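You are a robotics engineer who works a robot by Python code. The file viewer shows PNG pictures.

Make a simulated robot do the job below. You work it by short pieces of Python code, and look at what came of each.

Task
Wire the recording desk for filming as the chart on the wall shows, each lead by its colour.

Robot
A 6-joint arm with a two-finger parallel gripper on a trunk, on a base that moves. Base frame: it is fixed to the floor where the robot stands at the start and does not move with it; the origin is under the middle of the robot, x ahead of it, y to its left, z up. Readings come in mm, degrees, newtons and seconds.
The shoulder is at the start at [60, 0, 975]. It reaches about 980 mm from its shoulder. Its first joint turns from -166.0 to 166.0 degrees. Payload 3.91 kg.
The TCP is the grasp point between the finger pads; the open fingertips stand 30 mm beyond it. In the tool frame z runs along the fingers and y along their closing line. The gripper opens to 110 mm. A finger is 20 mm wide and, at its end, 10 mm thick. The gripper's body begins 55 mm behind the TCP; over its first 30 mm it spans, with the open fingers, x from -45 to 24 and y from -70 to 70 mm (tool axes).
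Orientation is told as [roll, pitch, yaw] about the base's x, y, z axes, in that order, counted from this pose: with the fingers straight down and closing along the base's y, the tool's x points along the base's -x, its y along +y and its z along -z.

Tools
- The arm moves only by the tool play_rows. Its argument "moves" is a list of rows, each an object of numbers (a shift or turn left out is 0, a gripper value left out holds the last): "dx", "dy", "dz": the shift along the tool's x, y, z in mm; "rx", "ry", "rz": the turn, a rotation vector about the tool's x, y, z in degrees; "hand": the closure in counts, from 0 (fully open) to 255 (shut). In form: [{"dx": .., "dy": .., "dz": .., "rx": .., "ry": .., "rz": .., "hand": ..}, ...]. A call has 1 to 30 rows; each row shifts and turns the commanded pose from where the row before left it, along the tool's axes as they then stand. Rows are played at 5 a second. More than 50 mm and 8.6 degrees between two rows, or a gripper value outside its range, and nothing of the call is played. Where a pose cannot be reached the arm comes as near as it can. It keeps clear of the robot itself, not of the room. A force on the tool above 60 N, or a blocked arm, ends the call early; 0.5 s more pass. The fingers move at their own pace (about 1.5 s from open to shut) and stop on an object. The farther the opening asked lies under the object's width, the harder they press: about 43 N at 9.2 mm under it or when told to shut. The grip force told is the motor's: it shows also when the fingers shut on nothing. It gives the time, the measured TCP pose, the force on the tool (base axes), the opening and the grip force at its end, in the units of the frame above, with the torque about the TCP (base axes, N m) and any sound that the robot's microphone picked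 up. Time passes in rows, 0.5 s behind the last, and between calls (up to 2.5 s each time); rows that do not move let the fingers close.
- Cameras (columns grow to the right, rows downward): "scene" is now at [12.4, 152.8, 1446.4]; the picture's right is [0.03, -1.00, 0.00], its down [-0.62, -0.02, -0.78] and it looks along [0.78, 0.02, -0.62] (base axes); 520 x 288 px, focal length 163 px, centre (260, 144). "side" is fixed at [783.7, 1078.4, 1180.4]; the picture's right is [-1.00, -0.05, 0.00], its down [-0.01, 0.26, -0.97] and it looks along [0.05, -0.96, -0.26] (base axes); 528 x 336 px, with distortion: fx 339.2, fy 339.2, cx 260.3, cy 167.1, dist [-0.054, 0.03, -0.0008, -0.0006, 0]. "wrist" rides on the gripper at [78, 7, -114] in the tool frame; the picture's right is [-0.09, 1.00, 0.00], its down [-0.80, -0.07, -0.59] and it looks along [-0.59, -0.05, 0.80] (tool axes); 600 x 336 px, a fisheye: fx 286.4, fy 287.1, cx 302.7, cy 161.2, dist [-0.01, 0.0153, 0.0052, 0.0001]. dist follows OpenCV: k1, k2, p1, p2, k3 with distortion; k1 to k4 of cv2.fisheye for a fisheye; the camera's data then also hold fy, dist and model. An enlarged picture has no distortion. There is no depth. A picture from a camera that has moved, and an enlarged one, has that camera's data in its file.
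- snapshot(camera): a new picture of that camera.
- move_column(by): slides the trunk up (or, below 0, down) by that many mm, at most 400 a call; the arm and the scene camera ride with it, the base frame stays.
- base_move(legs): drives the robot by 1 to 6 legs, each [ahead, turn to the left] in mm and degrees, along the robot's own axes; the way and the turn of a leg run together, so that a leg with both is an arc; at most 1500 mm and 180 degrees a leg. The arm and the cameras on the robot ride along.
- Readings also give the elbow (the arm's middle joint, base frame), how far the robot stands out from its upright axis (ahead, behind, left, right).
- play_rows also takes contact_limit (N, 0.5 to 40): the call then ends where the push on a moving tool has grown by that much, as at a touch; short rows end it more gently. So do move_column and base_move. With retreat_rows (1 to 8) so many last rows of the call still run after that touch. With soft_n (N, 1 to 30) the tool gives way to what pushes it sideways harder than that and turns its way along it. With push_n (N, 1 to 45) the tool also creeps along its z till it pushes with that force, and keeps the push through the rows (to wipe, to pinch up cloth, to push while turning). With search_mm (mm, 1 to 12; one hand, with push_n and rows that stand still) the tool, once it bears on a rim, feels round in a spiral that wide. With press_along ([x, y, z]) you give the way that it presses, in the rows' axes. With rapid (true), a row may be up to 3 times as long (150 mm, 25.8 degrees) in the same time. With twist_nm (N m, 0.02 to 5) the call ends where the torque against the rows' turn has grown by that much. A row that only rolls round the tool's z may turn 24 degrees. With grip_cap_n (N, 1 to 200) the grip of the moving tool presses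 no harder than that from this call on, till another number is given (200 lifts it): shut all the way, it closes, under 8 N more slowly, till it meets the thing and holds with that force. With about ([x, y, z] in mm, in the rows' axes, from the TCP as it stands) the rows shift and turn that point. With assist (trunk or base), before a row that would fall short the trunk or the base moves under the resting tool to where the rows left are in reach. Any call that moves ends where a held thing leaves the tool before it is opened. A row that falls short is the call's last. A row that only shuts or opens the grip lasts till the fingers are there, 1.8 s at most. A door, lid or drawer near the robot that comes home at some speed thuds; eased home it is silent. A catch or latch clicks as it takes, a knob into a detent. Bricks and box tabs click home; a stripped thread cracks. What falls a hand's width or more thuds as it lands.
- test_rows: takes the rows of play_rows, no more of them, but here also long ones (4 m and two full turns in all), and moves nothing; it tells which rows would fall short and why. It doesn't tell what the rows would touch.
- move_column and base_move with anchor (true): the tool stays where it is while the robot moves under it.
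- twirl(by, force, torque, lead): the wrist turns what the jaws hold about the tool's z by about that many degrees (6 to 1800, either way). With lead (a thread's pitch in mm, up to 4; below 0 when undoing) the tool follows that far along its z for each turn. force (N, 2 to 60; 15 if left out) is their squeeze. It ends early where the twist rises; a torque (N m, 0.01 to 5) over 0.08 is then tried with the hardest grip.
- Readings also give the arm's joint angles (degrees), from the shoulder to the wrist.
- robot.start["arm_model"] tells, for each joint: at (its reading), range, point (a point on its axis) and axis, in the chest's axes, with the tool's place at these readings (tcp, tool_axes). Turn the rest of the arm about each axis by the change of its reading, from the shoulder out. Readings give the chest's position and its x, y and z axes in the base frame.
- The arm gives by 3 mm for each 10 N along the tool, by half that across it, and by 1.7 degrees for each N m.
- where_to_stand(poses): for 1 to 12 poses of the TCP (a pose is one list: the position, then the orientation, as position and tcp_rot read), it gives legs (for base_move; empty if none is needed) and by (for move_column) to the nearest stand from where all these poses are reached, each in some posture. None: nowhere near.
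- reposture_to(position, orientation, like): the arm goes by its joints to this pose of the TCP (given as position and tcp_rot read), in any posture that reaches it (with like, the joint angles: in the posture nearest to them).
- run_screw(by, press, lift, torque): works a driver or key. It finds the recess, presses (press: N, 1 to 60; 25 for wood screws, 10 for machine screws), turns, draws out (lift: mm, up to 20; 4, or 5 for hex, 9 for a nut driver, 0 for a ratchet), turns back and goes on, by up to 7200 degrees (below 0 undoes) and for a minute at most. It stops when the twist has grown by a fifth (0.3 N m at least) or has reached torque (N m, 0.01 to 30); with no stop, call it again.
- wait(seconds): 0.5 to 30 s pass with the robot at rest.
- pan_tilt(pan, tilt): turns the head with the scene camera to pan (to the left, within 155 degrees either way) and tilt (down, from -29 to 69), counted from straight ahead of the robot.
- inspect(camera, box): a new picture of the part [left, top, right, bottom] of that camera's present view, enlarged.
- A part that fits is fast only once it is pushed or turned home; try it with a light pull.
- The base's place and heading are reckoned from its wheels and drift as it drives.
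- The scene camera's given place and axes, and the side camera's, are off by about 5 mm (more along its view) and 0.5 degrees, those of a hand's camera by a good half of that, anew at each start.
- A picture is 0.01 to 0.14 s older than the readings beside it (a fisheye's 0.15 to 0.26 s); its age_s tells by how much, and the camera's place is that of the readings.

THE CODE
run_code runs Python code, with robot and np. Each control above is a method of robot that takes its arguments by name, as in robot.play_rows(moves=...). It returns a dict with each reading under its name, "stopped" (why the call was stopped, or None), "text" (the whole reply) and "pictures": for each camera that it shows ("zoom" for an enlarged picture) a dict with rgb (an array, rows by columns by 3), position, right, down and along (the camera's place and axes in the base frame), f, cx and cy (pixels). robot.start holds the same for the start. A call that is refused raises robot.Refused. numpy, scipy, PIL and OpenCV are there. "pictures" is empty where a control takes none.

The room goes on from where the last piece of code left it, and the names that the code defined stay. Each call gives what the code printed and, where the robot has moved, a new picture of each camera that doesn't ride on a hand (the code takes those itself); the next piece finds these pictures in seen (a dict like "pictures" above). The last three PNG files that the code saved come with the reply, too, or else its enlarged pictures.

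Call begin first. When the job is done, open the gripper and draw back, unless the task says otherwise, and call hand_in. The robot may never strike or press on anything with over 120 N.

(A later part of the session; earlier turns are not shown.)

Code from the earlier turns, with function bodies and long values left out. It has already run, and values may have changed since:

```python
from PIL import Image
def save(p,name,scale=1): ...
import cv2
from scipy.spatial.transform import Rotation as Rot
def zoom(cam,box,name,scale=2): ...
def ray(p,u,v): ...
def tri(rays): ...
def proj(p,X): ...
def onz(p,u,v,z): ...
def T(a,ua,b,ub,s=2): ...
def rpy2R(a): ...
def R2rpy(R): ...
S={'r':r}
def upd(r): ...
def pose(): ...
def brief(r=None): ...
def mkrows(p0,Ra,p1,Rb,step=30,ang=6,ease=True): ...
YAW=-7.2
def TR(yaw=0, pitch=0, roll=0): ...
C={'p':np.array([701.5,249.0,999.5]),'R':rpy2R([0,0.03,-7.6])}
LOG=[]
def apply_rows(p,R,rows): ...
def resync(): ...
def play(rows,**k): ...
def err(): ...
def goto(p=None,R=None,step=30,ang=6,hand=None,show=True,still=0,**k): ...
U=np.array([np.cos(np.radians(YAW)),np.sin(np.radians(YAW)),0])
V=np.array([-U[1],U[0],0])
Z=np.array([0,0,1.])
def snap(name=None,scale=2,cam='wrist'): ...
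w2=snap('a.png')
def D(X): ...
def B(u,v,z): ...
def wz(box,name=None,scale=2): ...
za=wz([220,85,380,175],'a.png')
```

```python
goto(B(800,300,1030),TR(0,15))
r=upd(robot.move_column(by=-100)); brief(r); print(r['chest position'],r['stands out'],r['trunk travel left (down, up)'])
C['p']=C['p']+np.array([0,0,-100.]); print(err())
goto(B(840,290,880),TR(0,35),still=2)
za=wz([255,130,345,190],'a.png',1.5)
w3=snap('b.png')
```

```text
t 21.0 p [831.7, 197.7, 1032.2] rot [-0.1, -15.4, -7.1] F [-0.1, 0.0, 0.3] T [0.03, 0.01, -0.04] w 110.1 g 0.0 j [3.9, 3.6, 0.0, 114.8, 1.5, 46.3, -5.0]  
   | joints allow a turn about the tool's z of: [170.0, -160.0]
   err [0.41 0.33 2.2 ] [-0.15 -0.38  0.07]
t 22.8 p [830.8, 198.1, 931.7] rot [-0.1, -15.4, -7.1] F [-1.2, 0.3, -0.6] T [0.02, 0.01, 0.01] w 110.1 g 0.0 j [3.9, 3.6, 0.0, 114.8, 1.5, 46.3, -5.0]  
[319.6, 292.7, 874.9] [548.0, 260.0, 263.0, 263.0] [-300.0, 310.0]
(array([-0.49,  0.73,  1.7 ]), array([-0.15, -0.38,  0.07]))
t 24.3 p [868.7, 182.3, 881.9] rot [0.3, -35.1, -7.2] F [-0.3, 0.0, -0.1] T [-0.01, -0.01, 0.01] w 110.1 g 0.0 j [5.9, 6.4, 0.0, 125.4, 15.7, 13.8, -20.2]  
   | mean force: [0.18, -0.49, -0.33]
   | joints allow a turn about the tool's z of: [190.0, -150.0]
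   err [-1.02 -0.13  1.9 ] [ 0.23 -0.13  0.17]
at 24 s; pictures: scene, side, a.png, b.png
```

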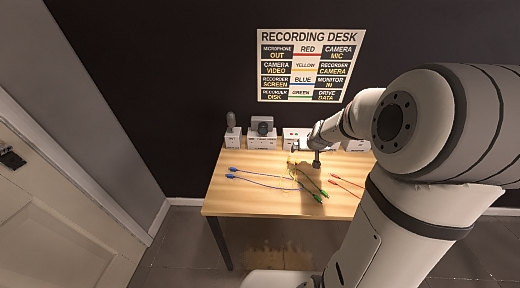

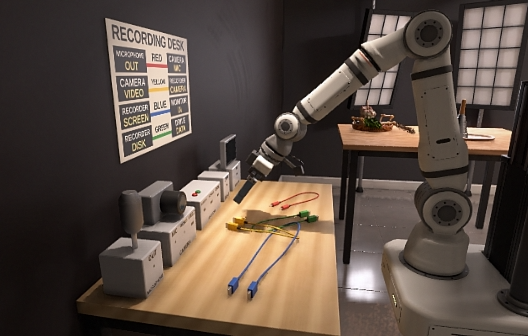

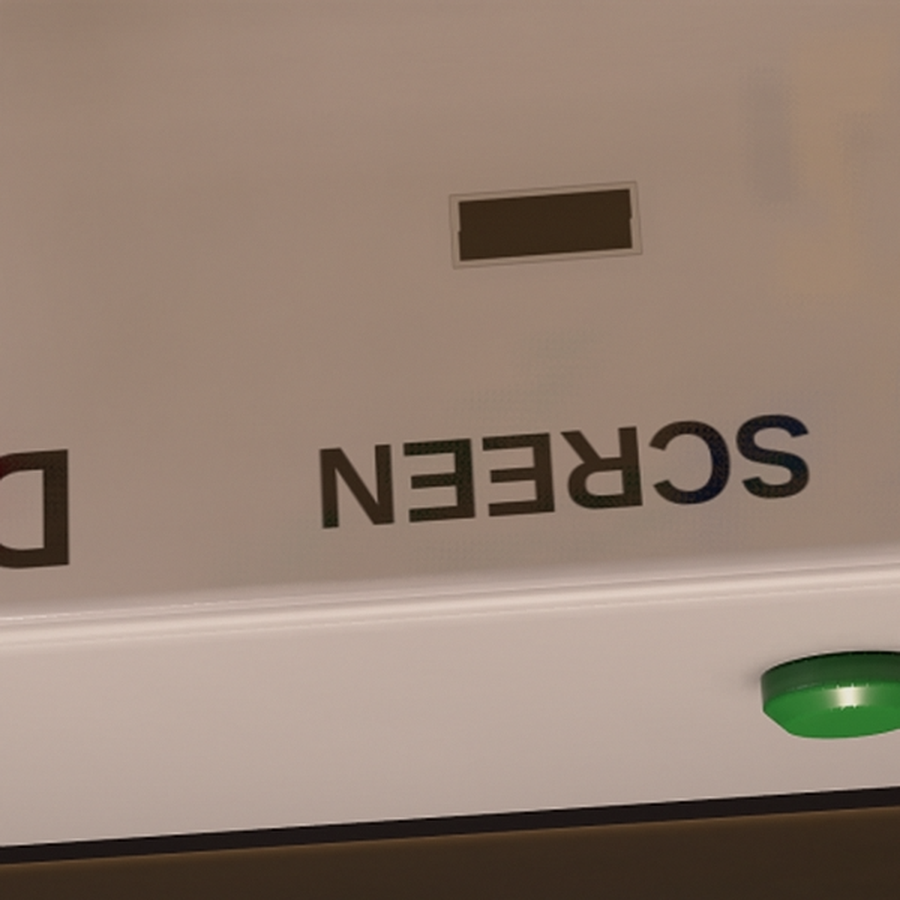

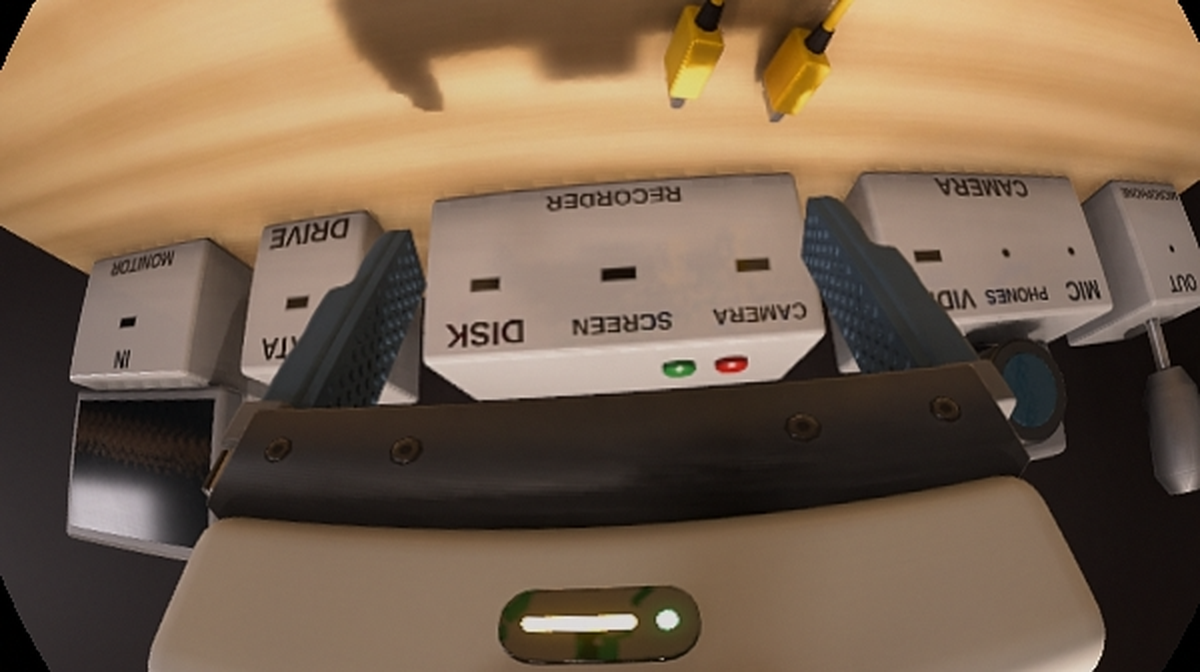

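```python
from scipy import ndimage as ndi
SOCK=dict(IN=B(938,-2,834),DATA=B(938,132,834),DISK=B(938,232,834),SCREEN=B(938,291,834),CAMERA=B(938,350,834),VIDEO=B(938,439,834),PHONES=B(939,488,834),MIC=B(940,538,834),OUT=B(940,636,834))
def zat(w,X,half=50,name=None,scale=1.5):
    u,v=proj(w,X)
    u=np.clip(u,half,600-half); v=np.clip(v,half,336-half)
    return wz([u-half,v-half,u+half,v+half],name,scale)
def findblob(z,X,rad_mm=9):
    u,v=proj(z,X); dist=np.linalg.norm(X-z['position']); s=z['f']/((X-z['position'])@z['along'])
    g=z['rgb'].astype(float).mean(2); H,W=g.shape
    R=int(rad_mm*s*1.6)
    if not(R*0.7<u<W-R*0.7 and R*0.7<v<H-R*0.7): return None
    x0,y0=max(0,int(u-R)),max(0,int(v-R)); sub=g[y0:int(v+R),x0:int(u+R)]
    bg=np.median(sub); mn=np.percentile(ndi.gaussian_filter(sub,1.5),0.1)
    m=ndi.gaussian_filter(sub,0.7)<(bg*0.55+mn*0.45)
    lab,n=ndi.label(m); best=None
    for i in range(1,n+1):
        ys,xs=np.nonzero(lab==i); a=len(xs)/s**2
        if a<3 or a>130: continue
        if xs.min()==0 or ys.min()==0 or xs.max()==sub.shape[1]-1 or ys.max()==sub.shape[0]-1: continue
        d=np.hypot(xs.mean()+x0-u,ys.mean()+y0-v)/s
        if d<rad_mm and (best is None or d<best[0]): best=(d,xs.mean()+x0+0.5,ys.mean()+y0+0.5,a,np.c_[xs+x0+0.5,ys+y0+0.5])
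    return best
OBS=[];VIEWS=[]
def survey(names=None):
    w=snap(); vi=len(VIEWS); VIEWS.append(w); out=[]
    for n,X in SOCK.items():
        if names and n not in names: continue
        if (X-w['position'])@w['along']<=0: continue
        u,v=proj(w,X)
        if not(130<u<470 and 20<v<178): continue
        z=zat(w,X,45); b=findblob(z,X)
        if b is None: out.append((n,None)); continue
        OBS.append(dict(view=vi,name=n,xy=np.array([(b[1]-z['cx'])/z['f'],(b[2]-z['cy'])/z['f']]),z=z,b=b)); out.append((n,round(b[0],1),round(b[3],1)))
    print(vi,out)
survey()
for (u,v,z,yaw,pit) in [(870,290,900,0,10),(870,150,900,0,10),(850,60,880,0,30),(870,0,900,0,12),(850,120,885,-25,25),(850,220,885,-25,25),(850,330,885,25,25),(870,400,905,0,10),(850,470,885,0,28),(850,570,885,0,28),(865,620,900,0,12),(850,520,885,25,25),(850,560,885,-25,25),(865,480,900,0,12)]:
    goto(B(u,v,z),TR(yaw,pit),still=3,show=False); print(*err(),S['r']['stopped'],S['r']['joint angles']); survey()
```

```text
0 [('DATA', np.float64(2.0), np.float64(68.8)), ('DISK', np.float64(1.5), np.float64(69.2)), ('SCREEN', np.float64(1.8), np.float64(79.6)), ('CAMERA', np.float64(1.9), np.float64(79.7)), ('VIDEO', np.float64(1.2), np.float64(80.6))]
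[-2.19  0.13  1.  ] [-0.13 -0.29  0.18] None [4.4, 16.7, 0.0, 102.0, 1.0, 51.1, -5.3]
1 [('DATA', np.float64(1.4), np.float64(53.3)), ('DISK', np.float64(0.9), np.float64(53.5)), ('SCREEN', np.float64(1.5), np.float64(61.5)), ('CAMERA', np.float64(1.8), np.float64(62.0))]
[-0.04 -0.58  0.7 ] [ 0.06 -0.31  0.32] None [19.9, 20.8, 0.0, 96.0, 4.4, 53.6, -22.5]
2 [('IN', None), ('DATA', np.float64(2.2), np.float64(53.3)), ('DISK', None), ('SCREEN', np.float64(3.1), np.float64(37.1))]
[1.88 0.91 2.2 ] [ 0.4  -0.25  0.05] None [33.3, 18.8, 0.0, 106.4, 31.1, 33.0, -56.4]
3 [('IN', np.float64(1.7), np.float64(77.6)), ('DATA', np.float64(1.6), np.float64(68.7))]
[0.46 1.04 1.5 ] [0.11 0.09 0.22] None [33.8, 29.8, 0.0, 81.9, 8.0, 58.6, -37.8]
4 [('IN', np.float64(0.9), np.float64(62.0)), ('DATA', np.float64(3.9), np.float64(5.0))]
[2.16 0.58 0.2 ] [ 0.2  -0.36  0.07] None [21.7, 15.0, 0.0, 109.8, -2.2, 30.1, 4.9]
5 [('DATA', np.float64(2.7), np.float64(64.3))]
[-0.37  0.27  0.9 ] [ 0.2  -0.36  0.17] None [9.5, 11.4, 0.0, 114.8, -12.5, 30.0, 24.8]
6 [('DATA', np.float64(3.1), np.float64(55.4)), ('DISK', np.float64(2.5), np.float64(64.7)), ('SCREEN', np.float64(4.7), np.float64(60.3))]
[0.54 1.04 1.4 ] [-0.12  0.07  0.06] None [4.5, 10.9, 0.0, 115.5, 22.2, 33.5, -46.3]
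7 [('DISK', np.float64(2.0), np.float64(75.5)), ('SCREEN', None), ('CAMERA', np.float64(0.6), np.float64(71.1)), ('VIDEO', np.float64(0.5), np.float64(63.2)), ('PHONES', np.float64(0.8), np.float64(11.3)), ('MIC', np.float64(3.2), np.float64(8.0))]
[-1.07  1.49  2.  ] [-0.21 -0.07  0.17] None [-8.4, 16.9, 0.0, 100.8, -1.9, 52.4, 9.2]
8 [('DISK', np.float64(3.5), np.float64(52.1)), ('SCREEN', np.float64(0.8), np.float64(4.2)), ('CAMERA', np.float64(4.8), np.float64(60.5)), ('VIDEO', np.float64(4.7), np.float64(60.7)), ('PHONES', None), ('MIC', None)]
[-0.9   2.64  2.6 ] [ 0.09 -0.01  0.05] None [-19.0, 11.6, 0.0, 115.2, -18.9, 27.8, 33.7]
9 [('CAMERA', None), ('VIDEO', np.float64(3.9), np.float64(74.8)), ('PHONES', np.float64(4.2), np.float64(14.4)), ('MIC', np.float64(3.8), np.float64(14.5))]
[-1.24  0.73  2.8 ] [ 0.09 -0.01 -0.05] None [-30.4, 16.8, 0.0, 107.8, -25.4, 33.4, 49.0]
10 [('VIDEO', None), ('PHONES', np.float64(6.0), np.float64(13.5)), ('MIC', np.float64(5.2), np.float64(14.3)), ('OUT', np.float64(5.9), np.float64(14.5))]
[-1.09  0.8   2.7 ] [-0.04 -0.3  -0.  ] None [-31.5, 25.9, 0.0, 88.1, -7.7, 55.7, 35.0]
11 [('PHONES', None), ('MIC', np.float64(5.9), np.float64(11.4)), ('OUT', np.float64(6.7), np.float64(12.0))]
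[-1.97 -0.37  1.4 ] [ 0.21 -0.35  0.34] None [-19.7, 13.7, 0.0, 111.6, 5.0, 29.6, -9.5]
12 [('VIDEO', np.float64(2.4), np.float64(81.1)), ('PHONES', np.float64(2.9), np.float64(14.1)), ('MIC', np.float64(2.5), np.float64(13.4)), ('OUT', np.float64(2.2), np.float64(11.6))]
[-0.28  0.15  0.8 ] [-0.03 -0.22  0.04] None [-32.1, 20.2, 0.0, 102.1, -29.1, 47.0, 75.0]
13 [('PHONES', np.float64(7.8), np.float64(12.6)), ('MIC', np.float64(7.3), np.float64(13.6)), ('OUT', np.float64(8.7), np.float64(16.3))]
[-1.84  0.6   0.7 ] [ 0.34 -0.44  0.38] None [-17.4, 17.9, 0.0, 100.5, -4.3, 49.7, 19.4]
14 [('CAMERA', None), ('VIDEO', np.float64(4.4), np.float64(63.6)), ('PHONES', np.float64(4.7), np.float64(12.2)), ('MIC', np.float64(4.2), np.float64(12.4))]
at 48 s; pictures: scene, side, 129_zoom.png, 130_zoom.png, 131_zoom.png
```

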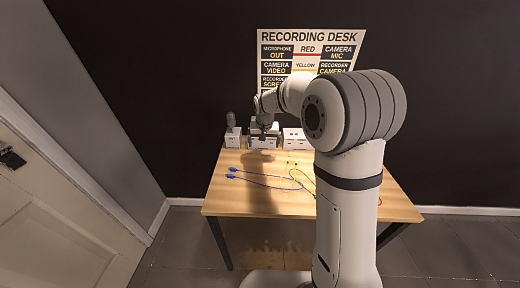

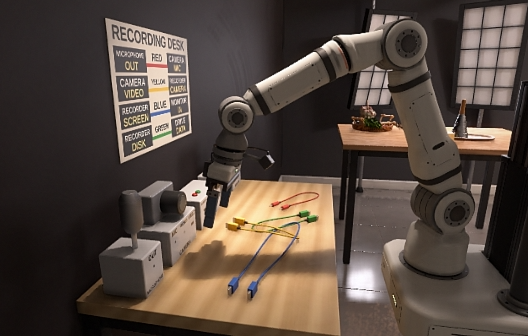

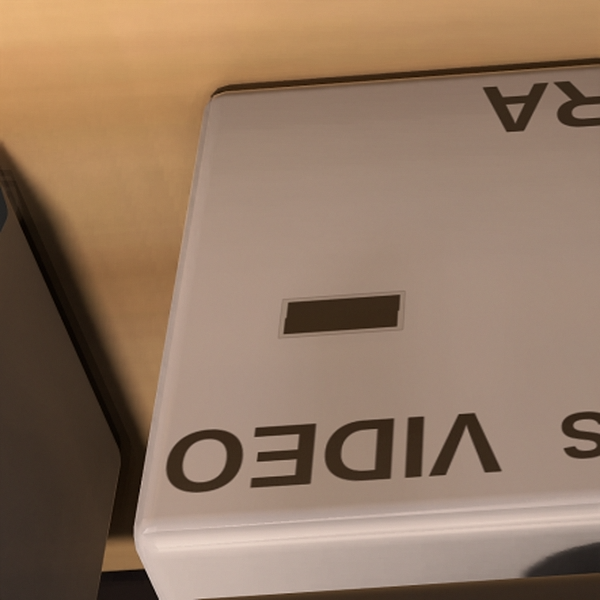

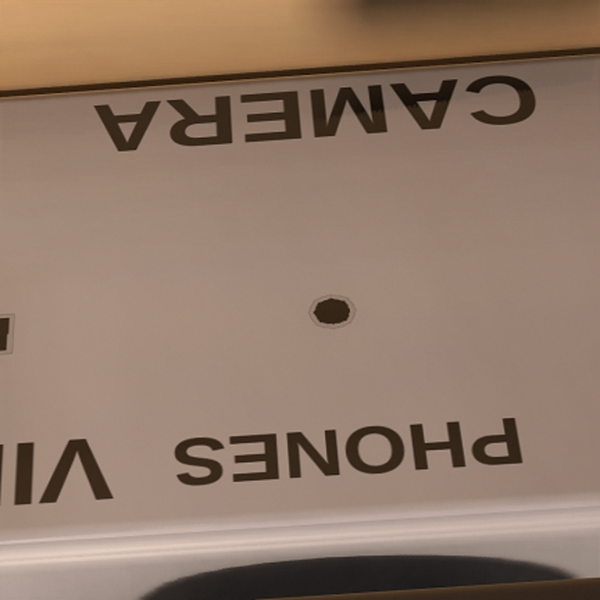

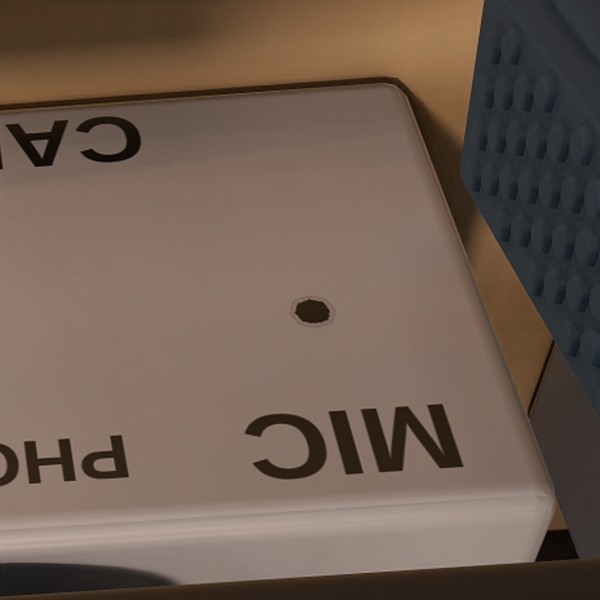

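```python
from scipy.optimize import least_squares
bad={(2,'SCREEN'),(4,'DATA'),(8,'SCREEN'),(6,'DATA'),(7,'MIC')}
obs=[o for o in OBS if (o['view'],o['name']) not in bad]
# nominal camera in tool
tc=[];Rc=[]
for w in VIEWS:
    p,R=w['M']; tc.append(R.T@(w['position']-p)); Rc.append(R.T@np.c_[w['right'],w['down'],w['along']])
print(np.mean(tc,0),np.std(tc,0)); TC0=np.mean(tc,0); RC0=Rot.from_matrix(Rc).mean().as_matrix(); print(RC0)
names=list(SOCK)
def rv(x): return Rot.from_rotvec(np.radians(x)).as_matrix()
def fit(mode,sp=0.8,sr=0.15):
    nv=len(VIEWS)
    def f(x,ret=False):
        tc=TC0+x[:3]; Rc=RC0@rv(x[3:6]); P=x[6:6+27].reshape(-1,3); E=x[33:33+nv*6].reshape(-1,6); off=x[-3:]
        res=[]
        for o in obs:
            w=VIEWS[o['view']]; e=E[o['view']]
            if mode=='C': p,R=w['C']; R=rv(off)@R
            else: p,R=w['M']
            R=rv(e[3:])@R; p=p+e[:3]
            q=(R@Rc).T@(P[names.index(o['name'])]-p-R@tc)
            res+=list((q[:2]/q[2]-o['xy'])*q[2]/0.1)
        if ret: return np.array(res)*0.1,E
        return np.r_[res,x[:3]/3,x[3:6]/0.35,(E[:,:3]/sp).ravel(),(E[:,3:]/sr).ravel(),off/0.3]
    x0=np.r_[np.zeros(6),np.array([SOCK[n] for n in names]).ravel(),np.zeros(nv*6),0,0,0]
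    s=least_squares(f,x0,loss='soft_l1',f_scale=2); res,E=f(s.x,True)
    print(mode,'cost',s.cost,'cam',s.x[:6],'off',s.x[-3:],'rms',res.std(),np.abs(res).max(),'E',E.std(0))
    cov=np.linalg.inv(s.jac.T@s.jac); print(' sd cam',np.sqrt(np.diag(cov))[:9])
    for n,P in zip(names,s.x[6:33].reshape(-1,3)): print('  ',n,D(P))
    return s.x,E
xC,EC=fit('C'); xM,EM=fit('M')
```

```text
[  77.88    7.84 -114.29] [0.61 0.8  0.8 ]
[[-0.09 -0.8  -0.59]
 [ 1.   -0.07 -0.05]
 [ 0.   -0.59  0.8 ]]
C cost 22.658166252824486 cam [-2.46  0.37  4.76 -0.06 -0.21  0.04] off [0.05 0.06 0.02] rms 0.030709833059653923 0.10728904497386049 E [0.88 0.52 0.69 0.06 0.03 0.05]
 sd cam [1.2  1.29 1.75 0.19 0.21 0.2  2.37 1.63 2.53]
   IN [941.2   -3.43 828.18]
   DATA [942.82 131.13 827.08]
   DISK [943.86 231.63 827.06]
   SCREEN [944.38 291.94 827.1 ]
   CAMERA [945.03 351.84 827.08]
   VIDEO [945.64 441.42 827.26]
   PHONES [946.29 491.41 827.05]
   MIC [946.73 541.21 826.98]
   OUT [948.53 640.89 826.34]
M cost 18.22822779469984 cam [-3.04 -0.34  3.09 -0.15 -0.08  0.02] off [0. 0. 0.] rms 0.028334512975586642 0.11879883579837656 E [0.75 0.57 0.59 0.03 0.03 0.06]
 sd cam [1.16 1.2  1.54 0.19 0.17 0.09 2.3  1.56 2.24]
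   IN [942.17  -2.24 831.5 ]
   DATA [943.17 131.91 831.38]
   DISK [943.89 232.24 831.29]
   SCREEN [944.18 292.53 831.36]
   CAMERA [944.69 352.49 831.26]
   VIDEO [944.88 442.08 831.48]
   PHONES [945.39 492.02 831.32]
   MIC [945.58 541.82 831.42]
   OUT [946.23 641.16 831.54]
at 48 s; pictures: none, as the robot has not moved
```

```python
for o in obs[:12]:
    w=VIEWS[o['view']]; print(o['view'],w['position'],o['z']['position'],w['M'][0]+w['M'][1]@TC0)
def grip(h,n=1,**k):
    r=play([dict(hand=h)]+[dict(dx=0)]*n,**k); return r
def W2H(wd): return int(round(255*(1-wd/110)))
goto(B(800,500,900),TR(0,0),still=2)
FZ={}
ims=[]
for wd in (60,20):
    r=grip(W2H(wd),3); print(r['width'])
    FZ[wd]=wz([225,70,385,200] if wd==60 else [250,75,360,185],f'f{wd}.png',2); FZ[wd]['width']=r['width']
```

```text
0 [741.1 205.9 931.1] [741.1 205.9 931.1] [741.17 205.71 930.66]
0 [741.1 205.9 931.1] [741.1 205.9 931.1] [741.17 205.71 930.66]
0 [741.1 205.9 931.1] [741.1 205.9 931.1] [741.17 205.71 930.66]
0 [741.1 205.9 931.1] [741.1 205.9 931.1] [741.17 205.71 930.66]
0 [741.1 205.9 931.1] [741.1 205.9 931.1] [741.17 205.71 930.66]
1 [802.4 198.6 999.6] [802.4 198.6 999.6] [801.94 198.6  999.51]
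1 [802.4 198.6 999.6] [802.4 198.6 999.6] [801.94 198.6  999.51]
1 [802.4 198.6 999.6] [802.4 198.6 999.6] [801.94 198.6  999.51]
1 [802.4 198.6 999.6] [802.4 198.6 999.6] [801.94 198.6  999.51]
2 [786.6  59.8 998.5] [786.6  59.8 998.5] [786.46  58.44 999.24]
3 [728.3 -22.5 942.7] [728.3 -22.5 942.7] [729.79 -23.24 941.86]
3 [728.3 -22.5 942.7] [728.3 -22.5 942.7] [729.79 -23.24 941.86]
t 49.3 p [854.8, 396.8, 903.0] rot [0.0, -0.1, -6.9] F [-0.1, 0.0, 0.4] T [0.01, 0.03, 0.01] w 110.1 g 0.0 j [-20.7, 15.8, 0.0, 102.5, -0.1, 61.6, 20.3]  
   | mean force: [-0.03, 0.48, 0.51]
   | joints allow a turn about the tool's z of: [150.0, -190.0]
   err [-1.56  1.01  3.  ] [-0.01 -0.1   0.3 ]
60.5
20.0
at 53 s; pictures: scene, side, f60.png, f20.png
```

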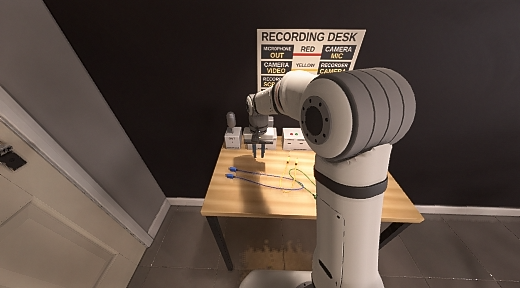

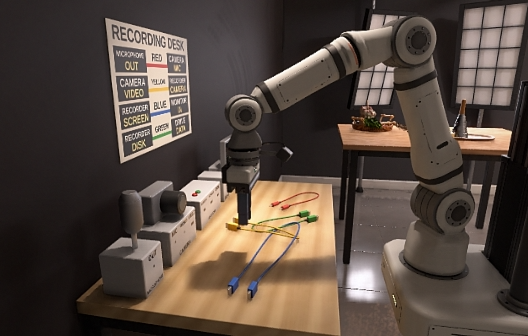

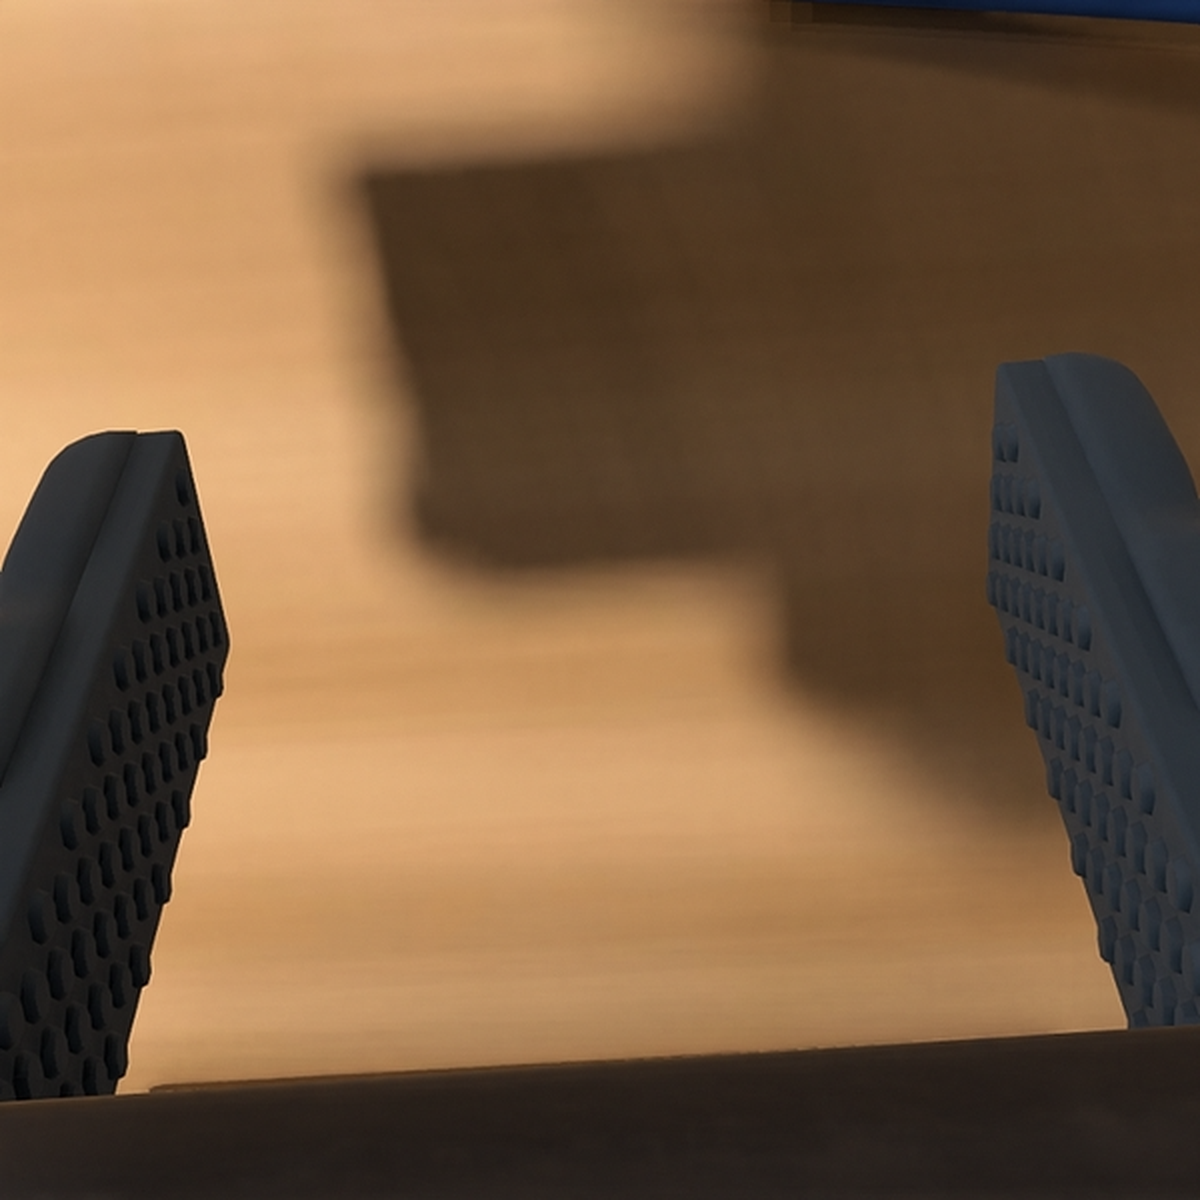

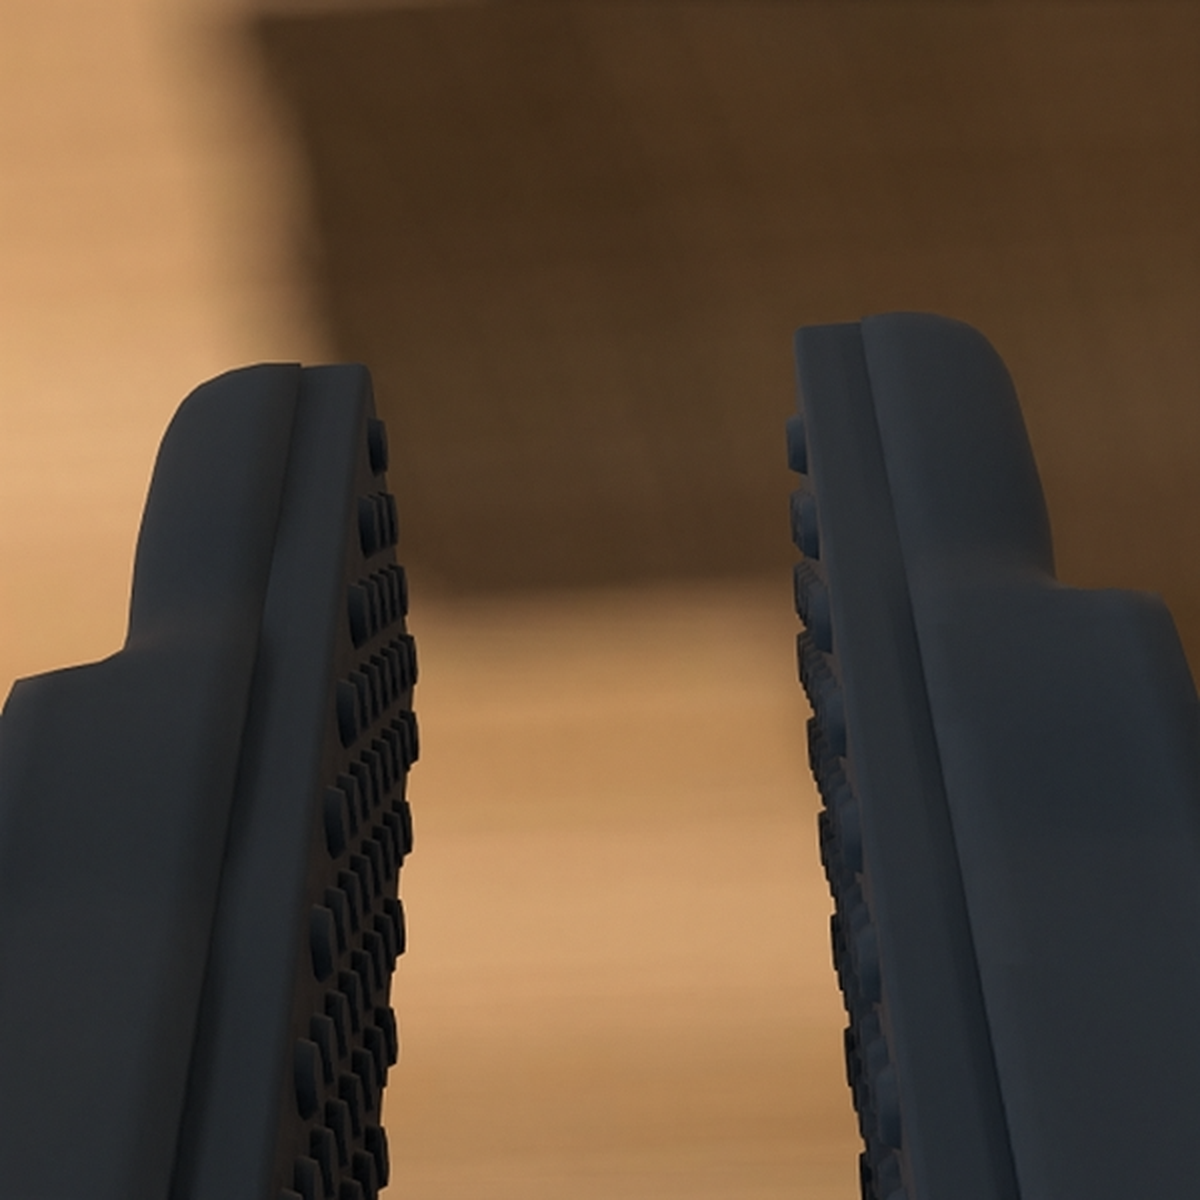

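```python
def nxy(z,u,v,s=2): return np.array([(u/s-z['cx'])/z['f'],(v/s-z['cy'])/z['f']])
FO=[(60,-1,'r',(181,431)),(60,1,'r',(999,362)),(60,-1,'f',(230,645)),(60,1,'f',(988,598)),(20,-1,'r',(367,365)),(20,1,'r',(798,326)),(60,-1,'b',(136,432)),(60,1,'b',(1045,358)),(20,-1,'b',(300,364)),(20,1,'b',(863,320))]
def picpose(w):
    R=np.c_[w['right'],w['down'],w['along']]@RC0.T; R=Rot.from_matrix(R).as_matrix()
    return w['position']-R@TC0,R
def avgpose(a,b,t=0.5):
    return a[0]*(1-t)+b[0]*t, a[1]@Rot.from_rotvec(t*Rot.from_matrix(a[1].T@b[1]).as_rotvec()).as_matrix()
def fit2(mode,sp=0.7,sr=0.12):
    nv=len(VIEWS)
    PP=[{'P':picpose(w),'M':w['M'],'A':avgpose(picpose(w),w['M']),'C':w['C']}[mode] for w in VIEWS]
    def f(x,ret=False):
        tc=TC0+x[:3]; Rc=RC0@rv(x[3:6]); P=x[6:33].reshape(-1,3); E=x[33:33+nv*6].reshape(-1,6); hw,d1,d2,zt=x[-4:]
        res=[]
        for o in obs:
            e=E[o['view']]; p,R=PP[o['view']]
            R=rv(e[3:])@R; p=p+e[:3]
            q=(R@Rc).T@(P[names.index(o['name'])]-p-R@tc)
            res+=list((q[:2]/q[2]-o['xy'])*q[2]/0.07)
        fr=[]
        for wd,sg,k,uv in FO:
            X=np.array([-hw if k=='f' else hw,sg*(FZ[wd]['width']/2+(d2 if k=='b' else d1)),zt])
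            q=Rc.T@(X-tc); fr+=list((q[:2]/q[2]-nxy(FZ[wd],*uv))*q[2]/0.2)
        if ret: return np.array(res)*0.07,E,np.array(fr)*0.2
        return np.r_[res,fr,x[:3]/3,x[3:6]/0.35,(E[:,:3]/sp).ravel(),(E[:,3:]/sr).ravel(),(zt-29.5)/0.7]
    x0=np.r_[np.zeros(6),np.array([SOCK[n] for n in names]).ravel(),np.zeros(nv*6),9,0.5,3,30]
    s=least_squares(f,x0,loss='soft_l1',f_scale=2); res,E,fr=f(s.x,True)
    print(mode,'cost',s.cost,'cam',s.x[:6],'fing',s.x[-4:],'rms',res.std(),'E',E.std(0),'fr',fr)
    return s.x,E
for m in 'CMPA': xA,EA=fit2(m)
for n,P in zip(names,xA[6:33].reshape(-1,3)): print('  ',n,D(P))
```

```text
C cost 41.43592746898071 cam [-1.97 -1.88  3.63 -0.09 -0.15  0.03] fing [ 9.97  0.86  4.34 30.01] rms 0.0240155573075806 E [1.07 0.65 0.82 0.06 0.03 0.05] fr [-0.08 -0.1   0.01  0.02  0.02  0.4   0.24 -0.48  0.05 -0.21 -0.31  0.   -0.06  0.1   0.08  0.03  0.04  0.12 -0.12  0.02]
M cost 34.034073191655196 cam [-1.64 -2.18  3.39 -0.19 -0.03  0.01] fing [ 9.98  0.87  4.35 29.75] rms 0.02020436564636326 E [0.97 0.71 0.62 0.03 0.02 0.06] fr [-0.08 -0.14  0.02  0.05  0.    0.36  0.21 -0.47  0.06 -0.23 -0.28  0.01 -0.06  0.07  0.08  0.06  0.04  0.11 -0.1   0.03]
P cost 31.21984178850364 cam [-1.67 -1.56  2.94 -0.14 -0.25 -0.03] fing [10.    0.93  4.41 29.67] rms 0.021032718777282355 E [0.78 0.62 0.75 0.04 0.02 0.05] fr [-0.06 -0.13  0.01  0.05  0.05  0.36  0.23 -0.46  0.01 -0.22 -0.27  0.   -0.02  0.07  0.07  0.06  0.01  0.11 -0.09  0.03]
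A cost 29.317987035486752 cam [-1.66 -1.89  3.17 -0.16 -0.13 -0.01] fing [ 9.99  0.9   4.38 29.71] rms 0.02008585279417612 E [0.87 0.59 0.65 0.03 0.02 0.04] fr [-0.07 -0.13  0.01  0.05  0.02  0.36  0.22 -0.46  0.04 -0.22 -0.27  0.01 -0.04  0.07  0.07  0.06  0.03  0.11 -0.1   0.03]
   IN [941.66  -4.34 830.58]
   DATA [941.49 130.39 831.05]
   DISK [942.33 230.54 830.9 ]
   SCREEN [942.88 290.68 830.8 ]
   CAMERA [943.48 350.62 830.65]
   VIDEO [943.95 440.32 830.72]
   PHONES [944.49 490.31 830.53]
   MIC [944.85 540.2  830.47]
   OUT [945.85 639.91 830.24]
at 53 s; pictures: none, as the robot has not moved
```

```python
TCc=TC0+xA[:3]; RCc=RC0@rv(xA[3:6])
for n,P in zip(names,xA[6:33].reshape(-1,3)): SOCK[n]=P.copy()
YAW=-7.6
U=np.array([np.cos(np.radians(YAW)),np.sin(np.radians(YAW)),0]); V=np.array([-U[1],U[0],0])
for n in names: print(n,D(SOCK[n]))
def camat(z,p,R):
    q=dict(z); Rw=R@RCc; q['position']=p+R@TCc; q['right'],q['down'],q['along']=Rw.T; return q
def cal(z):
    p,R=avgpose(picpose(z),z['M']); return camat(z,p,R)
def toolcam(z): return camat(z,np.zeros(3),np.eye(3))
E_=np.array([np.r_[e[2][0],e[2][1]] for e in LOG[1:]]); print(E_.mean(0),E_.std(0))
# fold the constant offset into the tracked command
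C['p']=C['p']+E_.mean(0)[:3]; C['R']=rv(E_.mean(0)[3:])@C['R']; LOG.clear()
goto(B(835,490,830),TR(0,0),still=2)
snap('a.png')
r=goto(B(835,490,800),step=1.0,contact_limit=3)
print(D(r['position']))
r=upd(robot.wait(seconds=0.6)); brief(r)
zs=zoom('side',[200,205,290,285],'b.png')
```

```text
IN [941.67   2.24 830.58]
DATA [940.56 136.96 831.05]
DISK [940.69 237.12 830.9 ]
SCREEN [940.83 297.26 830.8 ]
CAMERA [941.01 357.19 830.65]
VIDEO [940.85 446.9  830.72]
PHONES [941.04 496.89 830.53]
MIC [941.06 546.78 830.47]
OUT [941.36 646.49 830.24]
[-0.48  0.63  1.65  0.07 -0.2   0.15] [1.22 0.73 0.83 0.17 0.16 0.13]
t 53.8 p [891.1, 376.8, 830.8] rot [0.0, 0.0, -7.4] F [-0.1, 0.4, 0.1] T [0.01, 0.0, -0.01] w 20.0 g 0.1 j [-17.5, 24.4, 0.0, 101.9, 0.0, 53.7, 17.6]  
   | mean force: [0.32, -0.06, -0.53]
   | joints allow a turn about the tool's z of: [150.0, -190.0]
   err [-1.37  1.54  0.8 ] [-0.  -0.   0.2]
t 58.8 p [892.8, 376.1, 809.8] rot [0.0, 0.0, -7.4] F [-0.8, -0.1, 1.0] T [-0.02, 0.02, 0.02] w 20.0 g 0.1 j [-17.5, 26.0, 0.0, 102.8, 0.0, 51.1, 17.6] STOP: stopped in row 22: the force on the tool changed by as much as was asked; the commanded pose now lies on the row's line, as far along as the tool got
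   | joints allow a turn about the tool's z of: [150.0, -190.0]
   | stopped in row 22: the force on the tool changed by as much as was asked; the commanded pose now lies on the row's line, as far along as the tool got
   err [0. 0. 0.] [0. 0. 0.]
[835.22 490.87 809.8 ]
t 59.4 p [892.8, 376.1, 809.8] rot [0.0, 0.0, -7.4] F [-0.6, -0.1, 0.4] T [-0.02, 0.0, 0.01] w 20.0 g 0.1 j [-17.5, 26.0, 0.0, 102.8, 0.0, 51.1, 17.6]  
   | mean force: [-0.18, -0.43, 0.4]
at 59 s; pictures: scene, side, a.png, b.png
```

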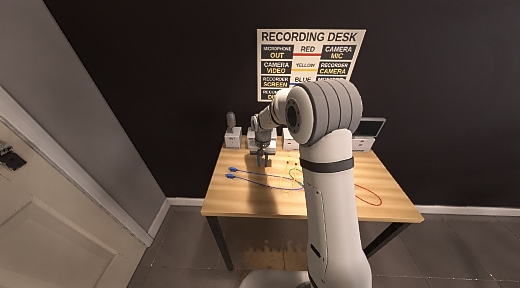

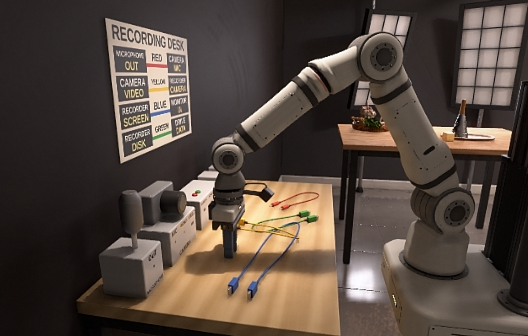

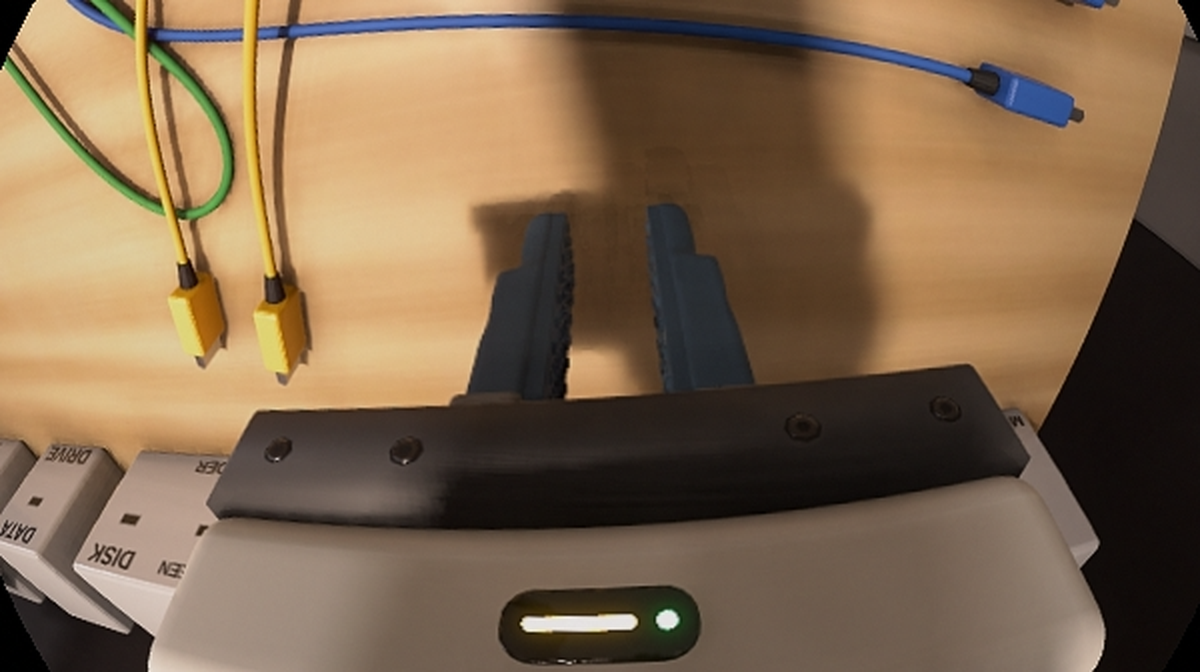

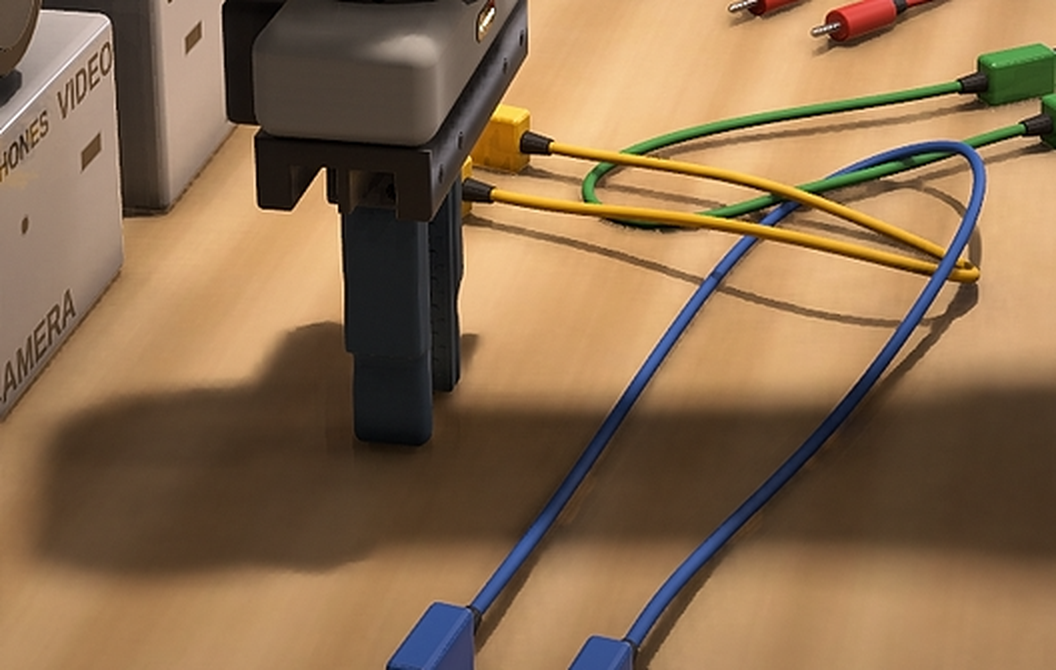

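```python
ZT=780.4
goto(B(835,490,870),TR(0,0),hand=0,show=False)
goto(B(850,350,860),TR(0,0),still=4)
w=snap(); Y=B(860,350,790)
ya=zat(w,Y,55,'a.png',2)
goto(B(835,370,870),TR(-60,0),still=4)
w=snap(); yb=zat(w,Y,55,'b.png',2)
```

```text
t 62.5 p [887.2, 233.1, 860.2] rot [0.0, 0.0, -8.0] F [-0.6, 0.6, -0.8] T [-0.01, 0.01, -0.02] w 109.7 g 0.1 j [-1.6, 21.1, 0.0, 101.9, 0.0, 56.9, 2.2]  
   | mean force: [0.04, -0.2, 0.07]
   | joints allow a turn about the tool's z of: [170.0, -170.0]
   err [-1.62 -1.41  0.2 ] [ 0.   0.  -0.4]
t 65.4 p [875.6, 255.5, 869.2] rot [0.1, 0.0, -67.9] F [0.9, -0.3, 0.5] T [0.01, 0.0, 0.01] w 109.7 g 0.1 j [-4.0, 18.7, 0.0, 103.7, 0.1, 57.4, 64.4]  
   | mean force: [0.03, -0.13, -0.06]
   | joints allow a turn about the tool's z of: [100.0, -230.0]
   err [-1.   -0.82 -0.8 ] [ 0.04 -0.09 -0.3 ]
at 65 s; pictures: scene, side, a.png, b.png
```

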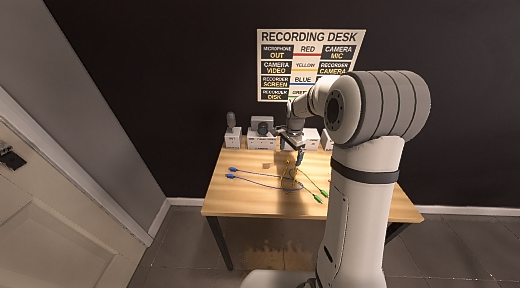

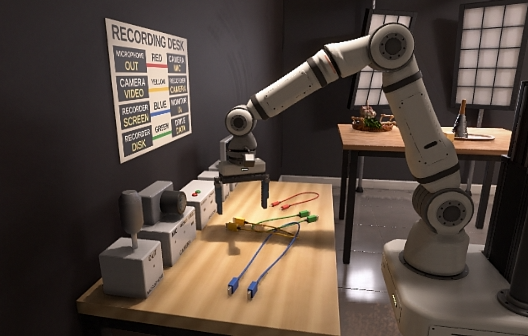

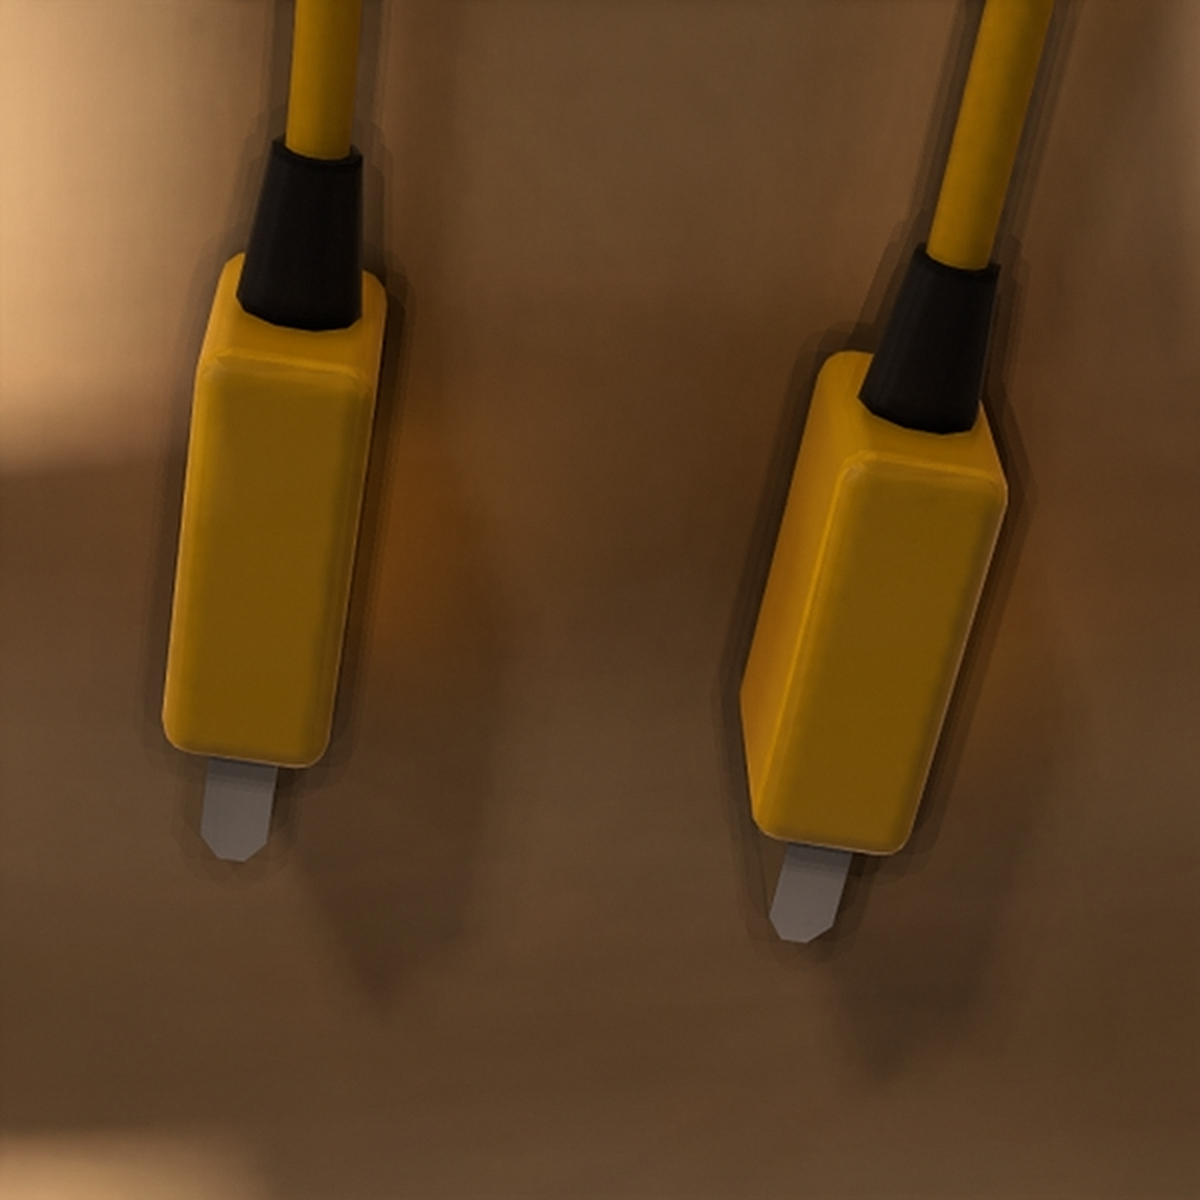

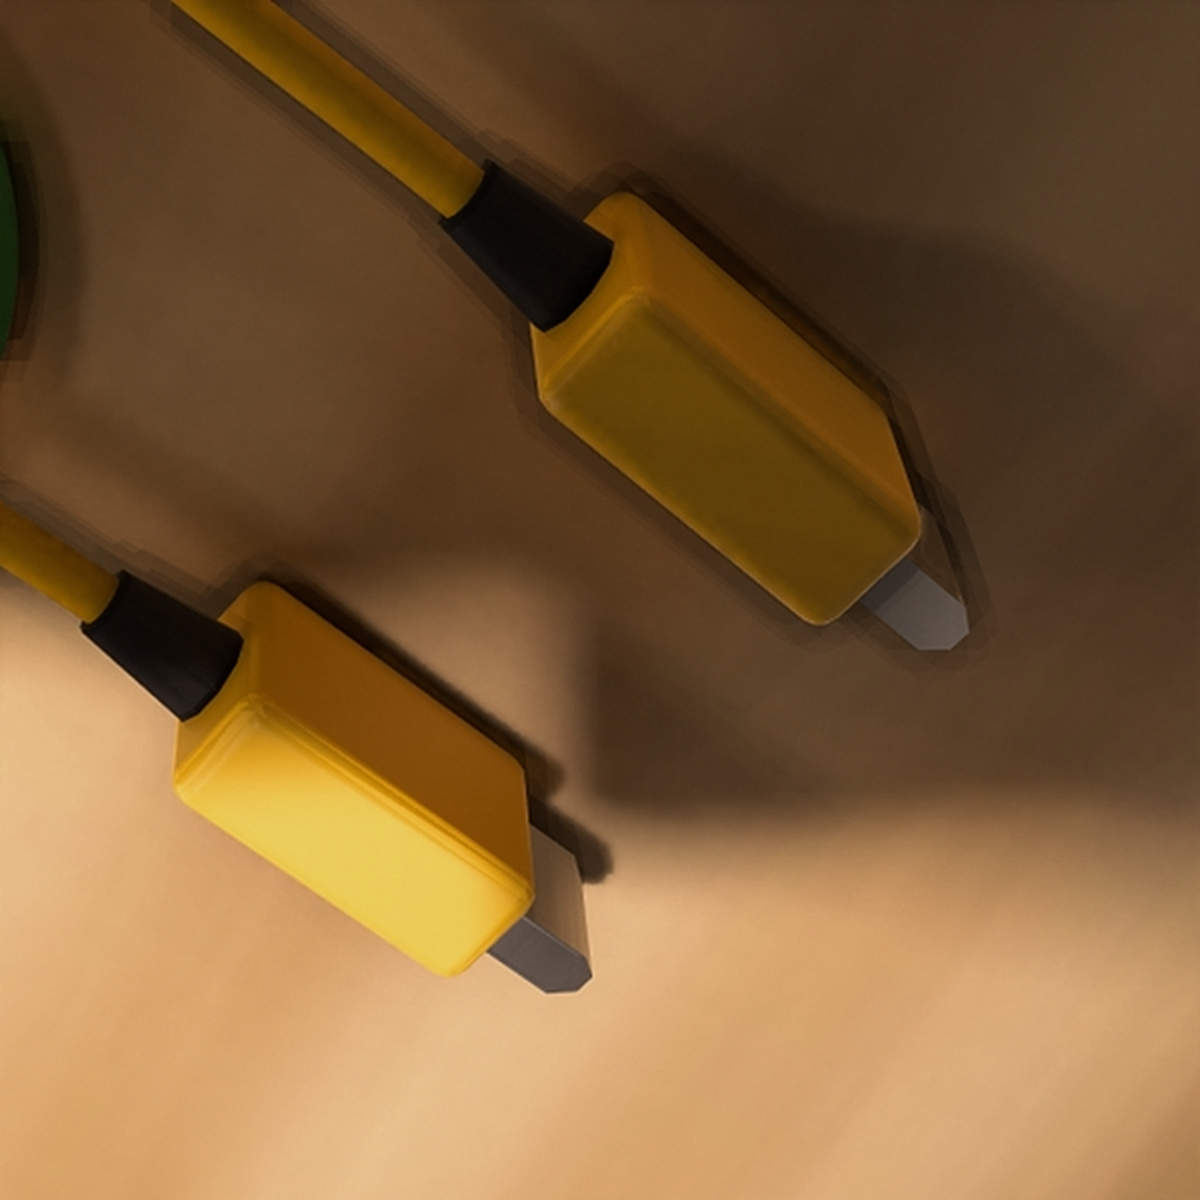

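```python
ca,cb=cal(ya),cal(yb)
for n,a,b in [('y1tip',(800,941),(958,641)),('y1front',(828,845),(872,585)),('y1rear',(925,470),(590,345)),('y1boot',(960,255),(465,192)),('y2tip',(234,860),(583,982)),('y2front',(243,760),(490,935)),('y2rear',(288,368),(218,750)),('y2boot',(318,146),(102,598))]:
    X,e=T(ca,a,cb,b); print(n,D(X),e)
from scipy.spatial import ConvexHull
def hsv(z): return cv2.cvtColor(cv2.GaussianBlur(z['rgb'],(0,0),0.8),cv2.COLOR_RGB2HSV).astype(int)
def cmask(z,col):
    H=hsv(z); h,s,v=H[...,0],H[...,1],H[...,2]
    if col=='y': m=(h>=11)&(h<=32)&(s>195)&(v>45)
    if col=='b': m=(h>=100)&(h<=125)&(s>150)&(v>30)
    if col=='g': m=(h>=40)&(h<=85)&(s>90)&(v>20)
    if col=='r': m=((h<=6)|(h>=172))&(s>165)&(v>40)
    return ndi.binary_opening(ndi.binary_closing(m,iterations=1),iterations=1)
Image.fromarray(np.hstack([cmask(ya,'y'),cmask(yb,'y')]).astype(np.uint8)*255).save('a.png')
```

```text
y1tip [882.74 360.47 796.33] [0.56, 0.56]
y1front [874.04 362.65 798.29] [0.52, 0.52]
y1rear [848.33 369.9  796.94] [0.44, 0.44]
y1boot [837.8  373.12 788.71] [0.45, 0.45]
y2tip [872.69 321.96 795.64] [0.75, 0.75]
y2front [863.52 324.35 798.06] [0.94, 0.94]
y2rear [837.86 331.07 797.64] [0.26, 0.26]
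y2boot [827.23 333.91 788.25] [0.59, 0.59]
at 65 s; pictures: a.png
```

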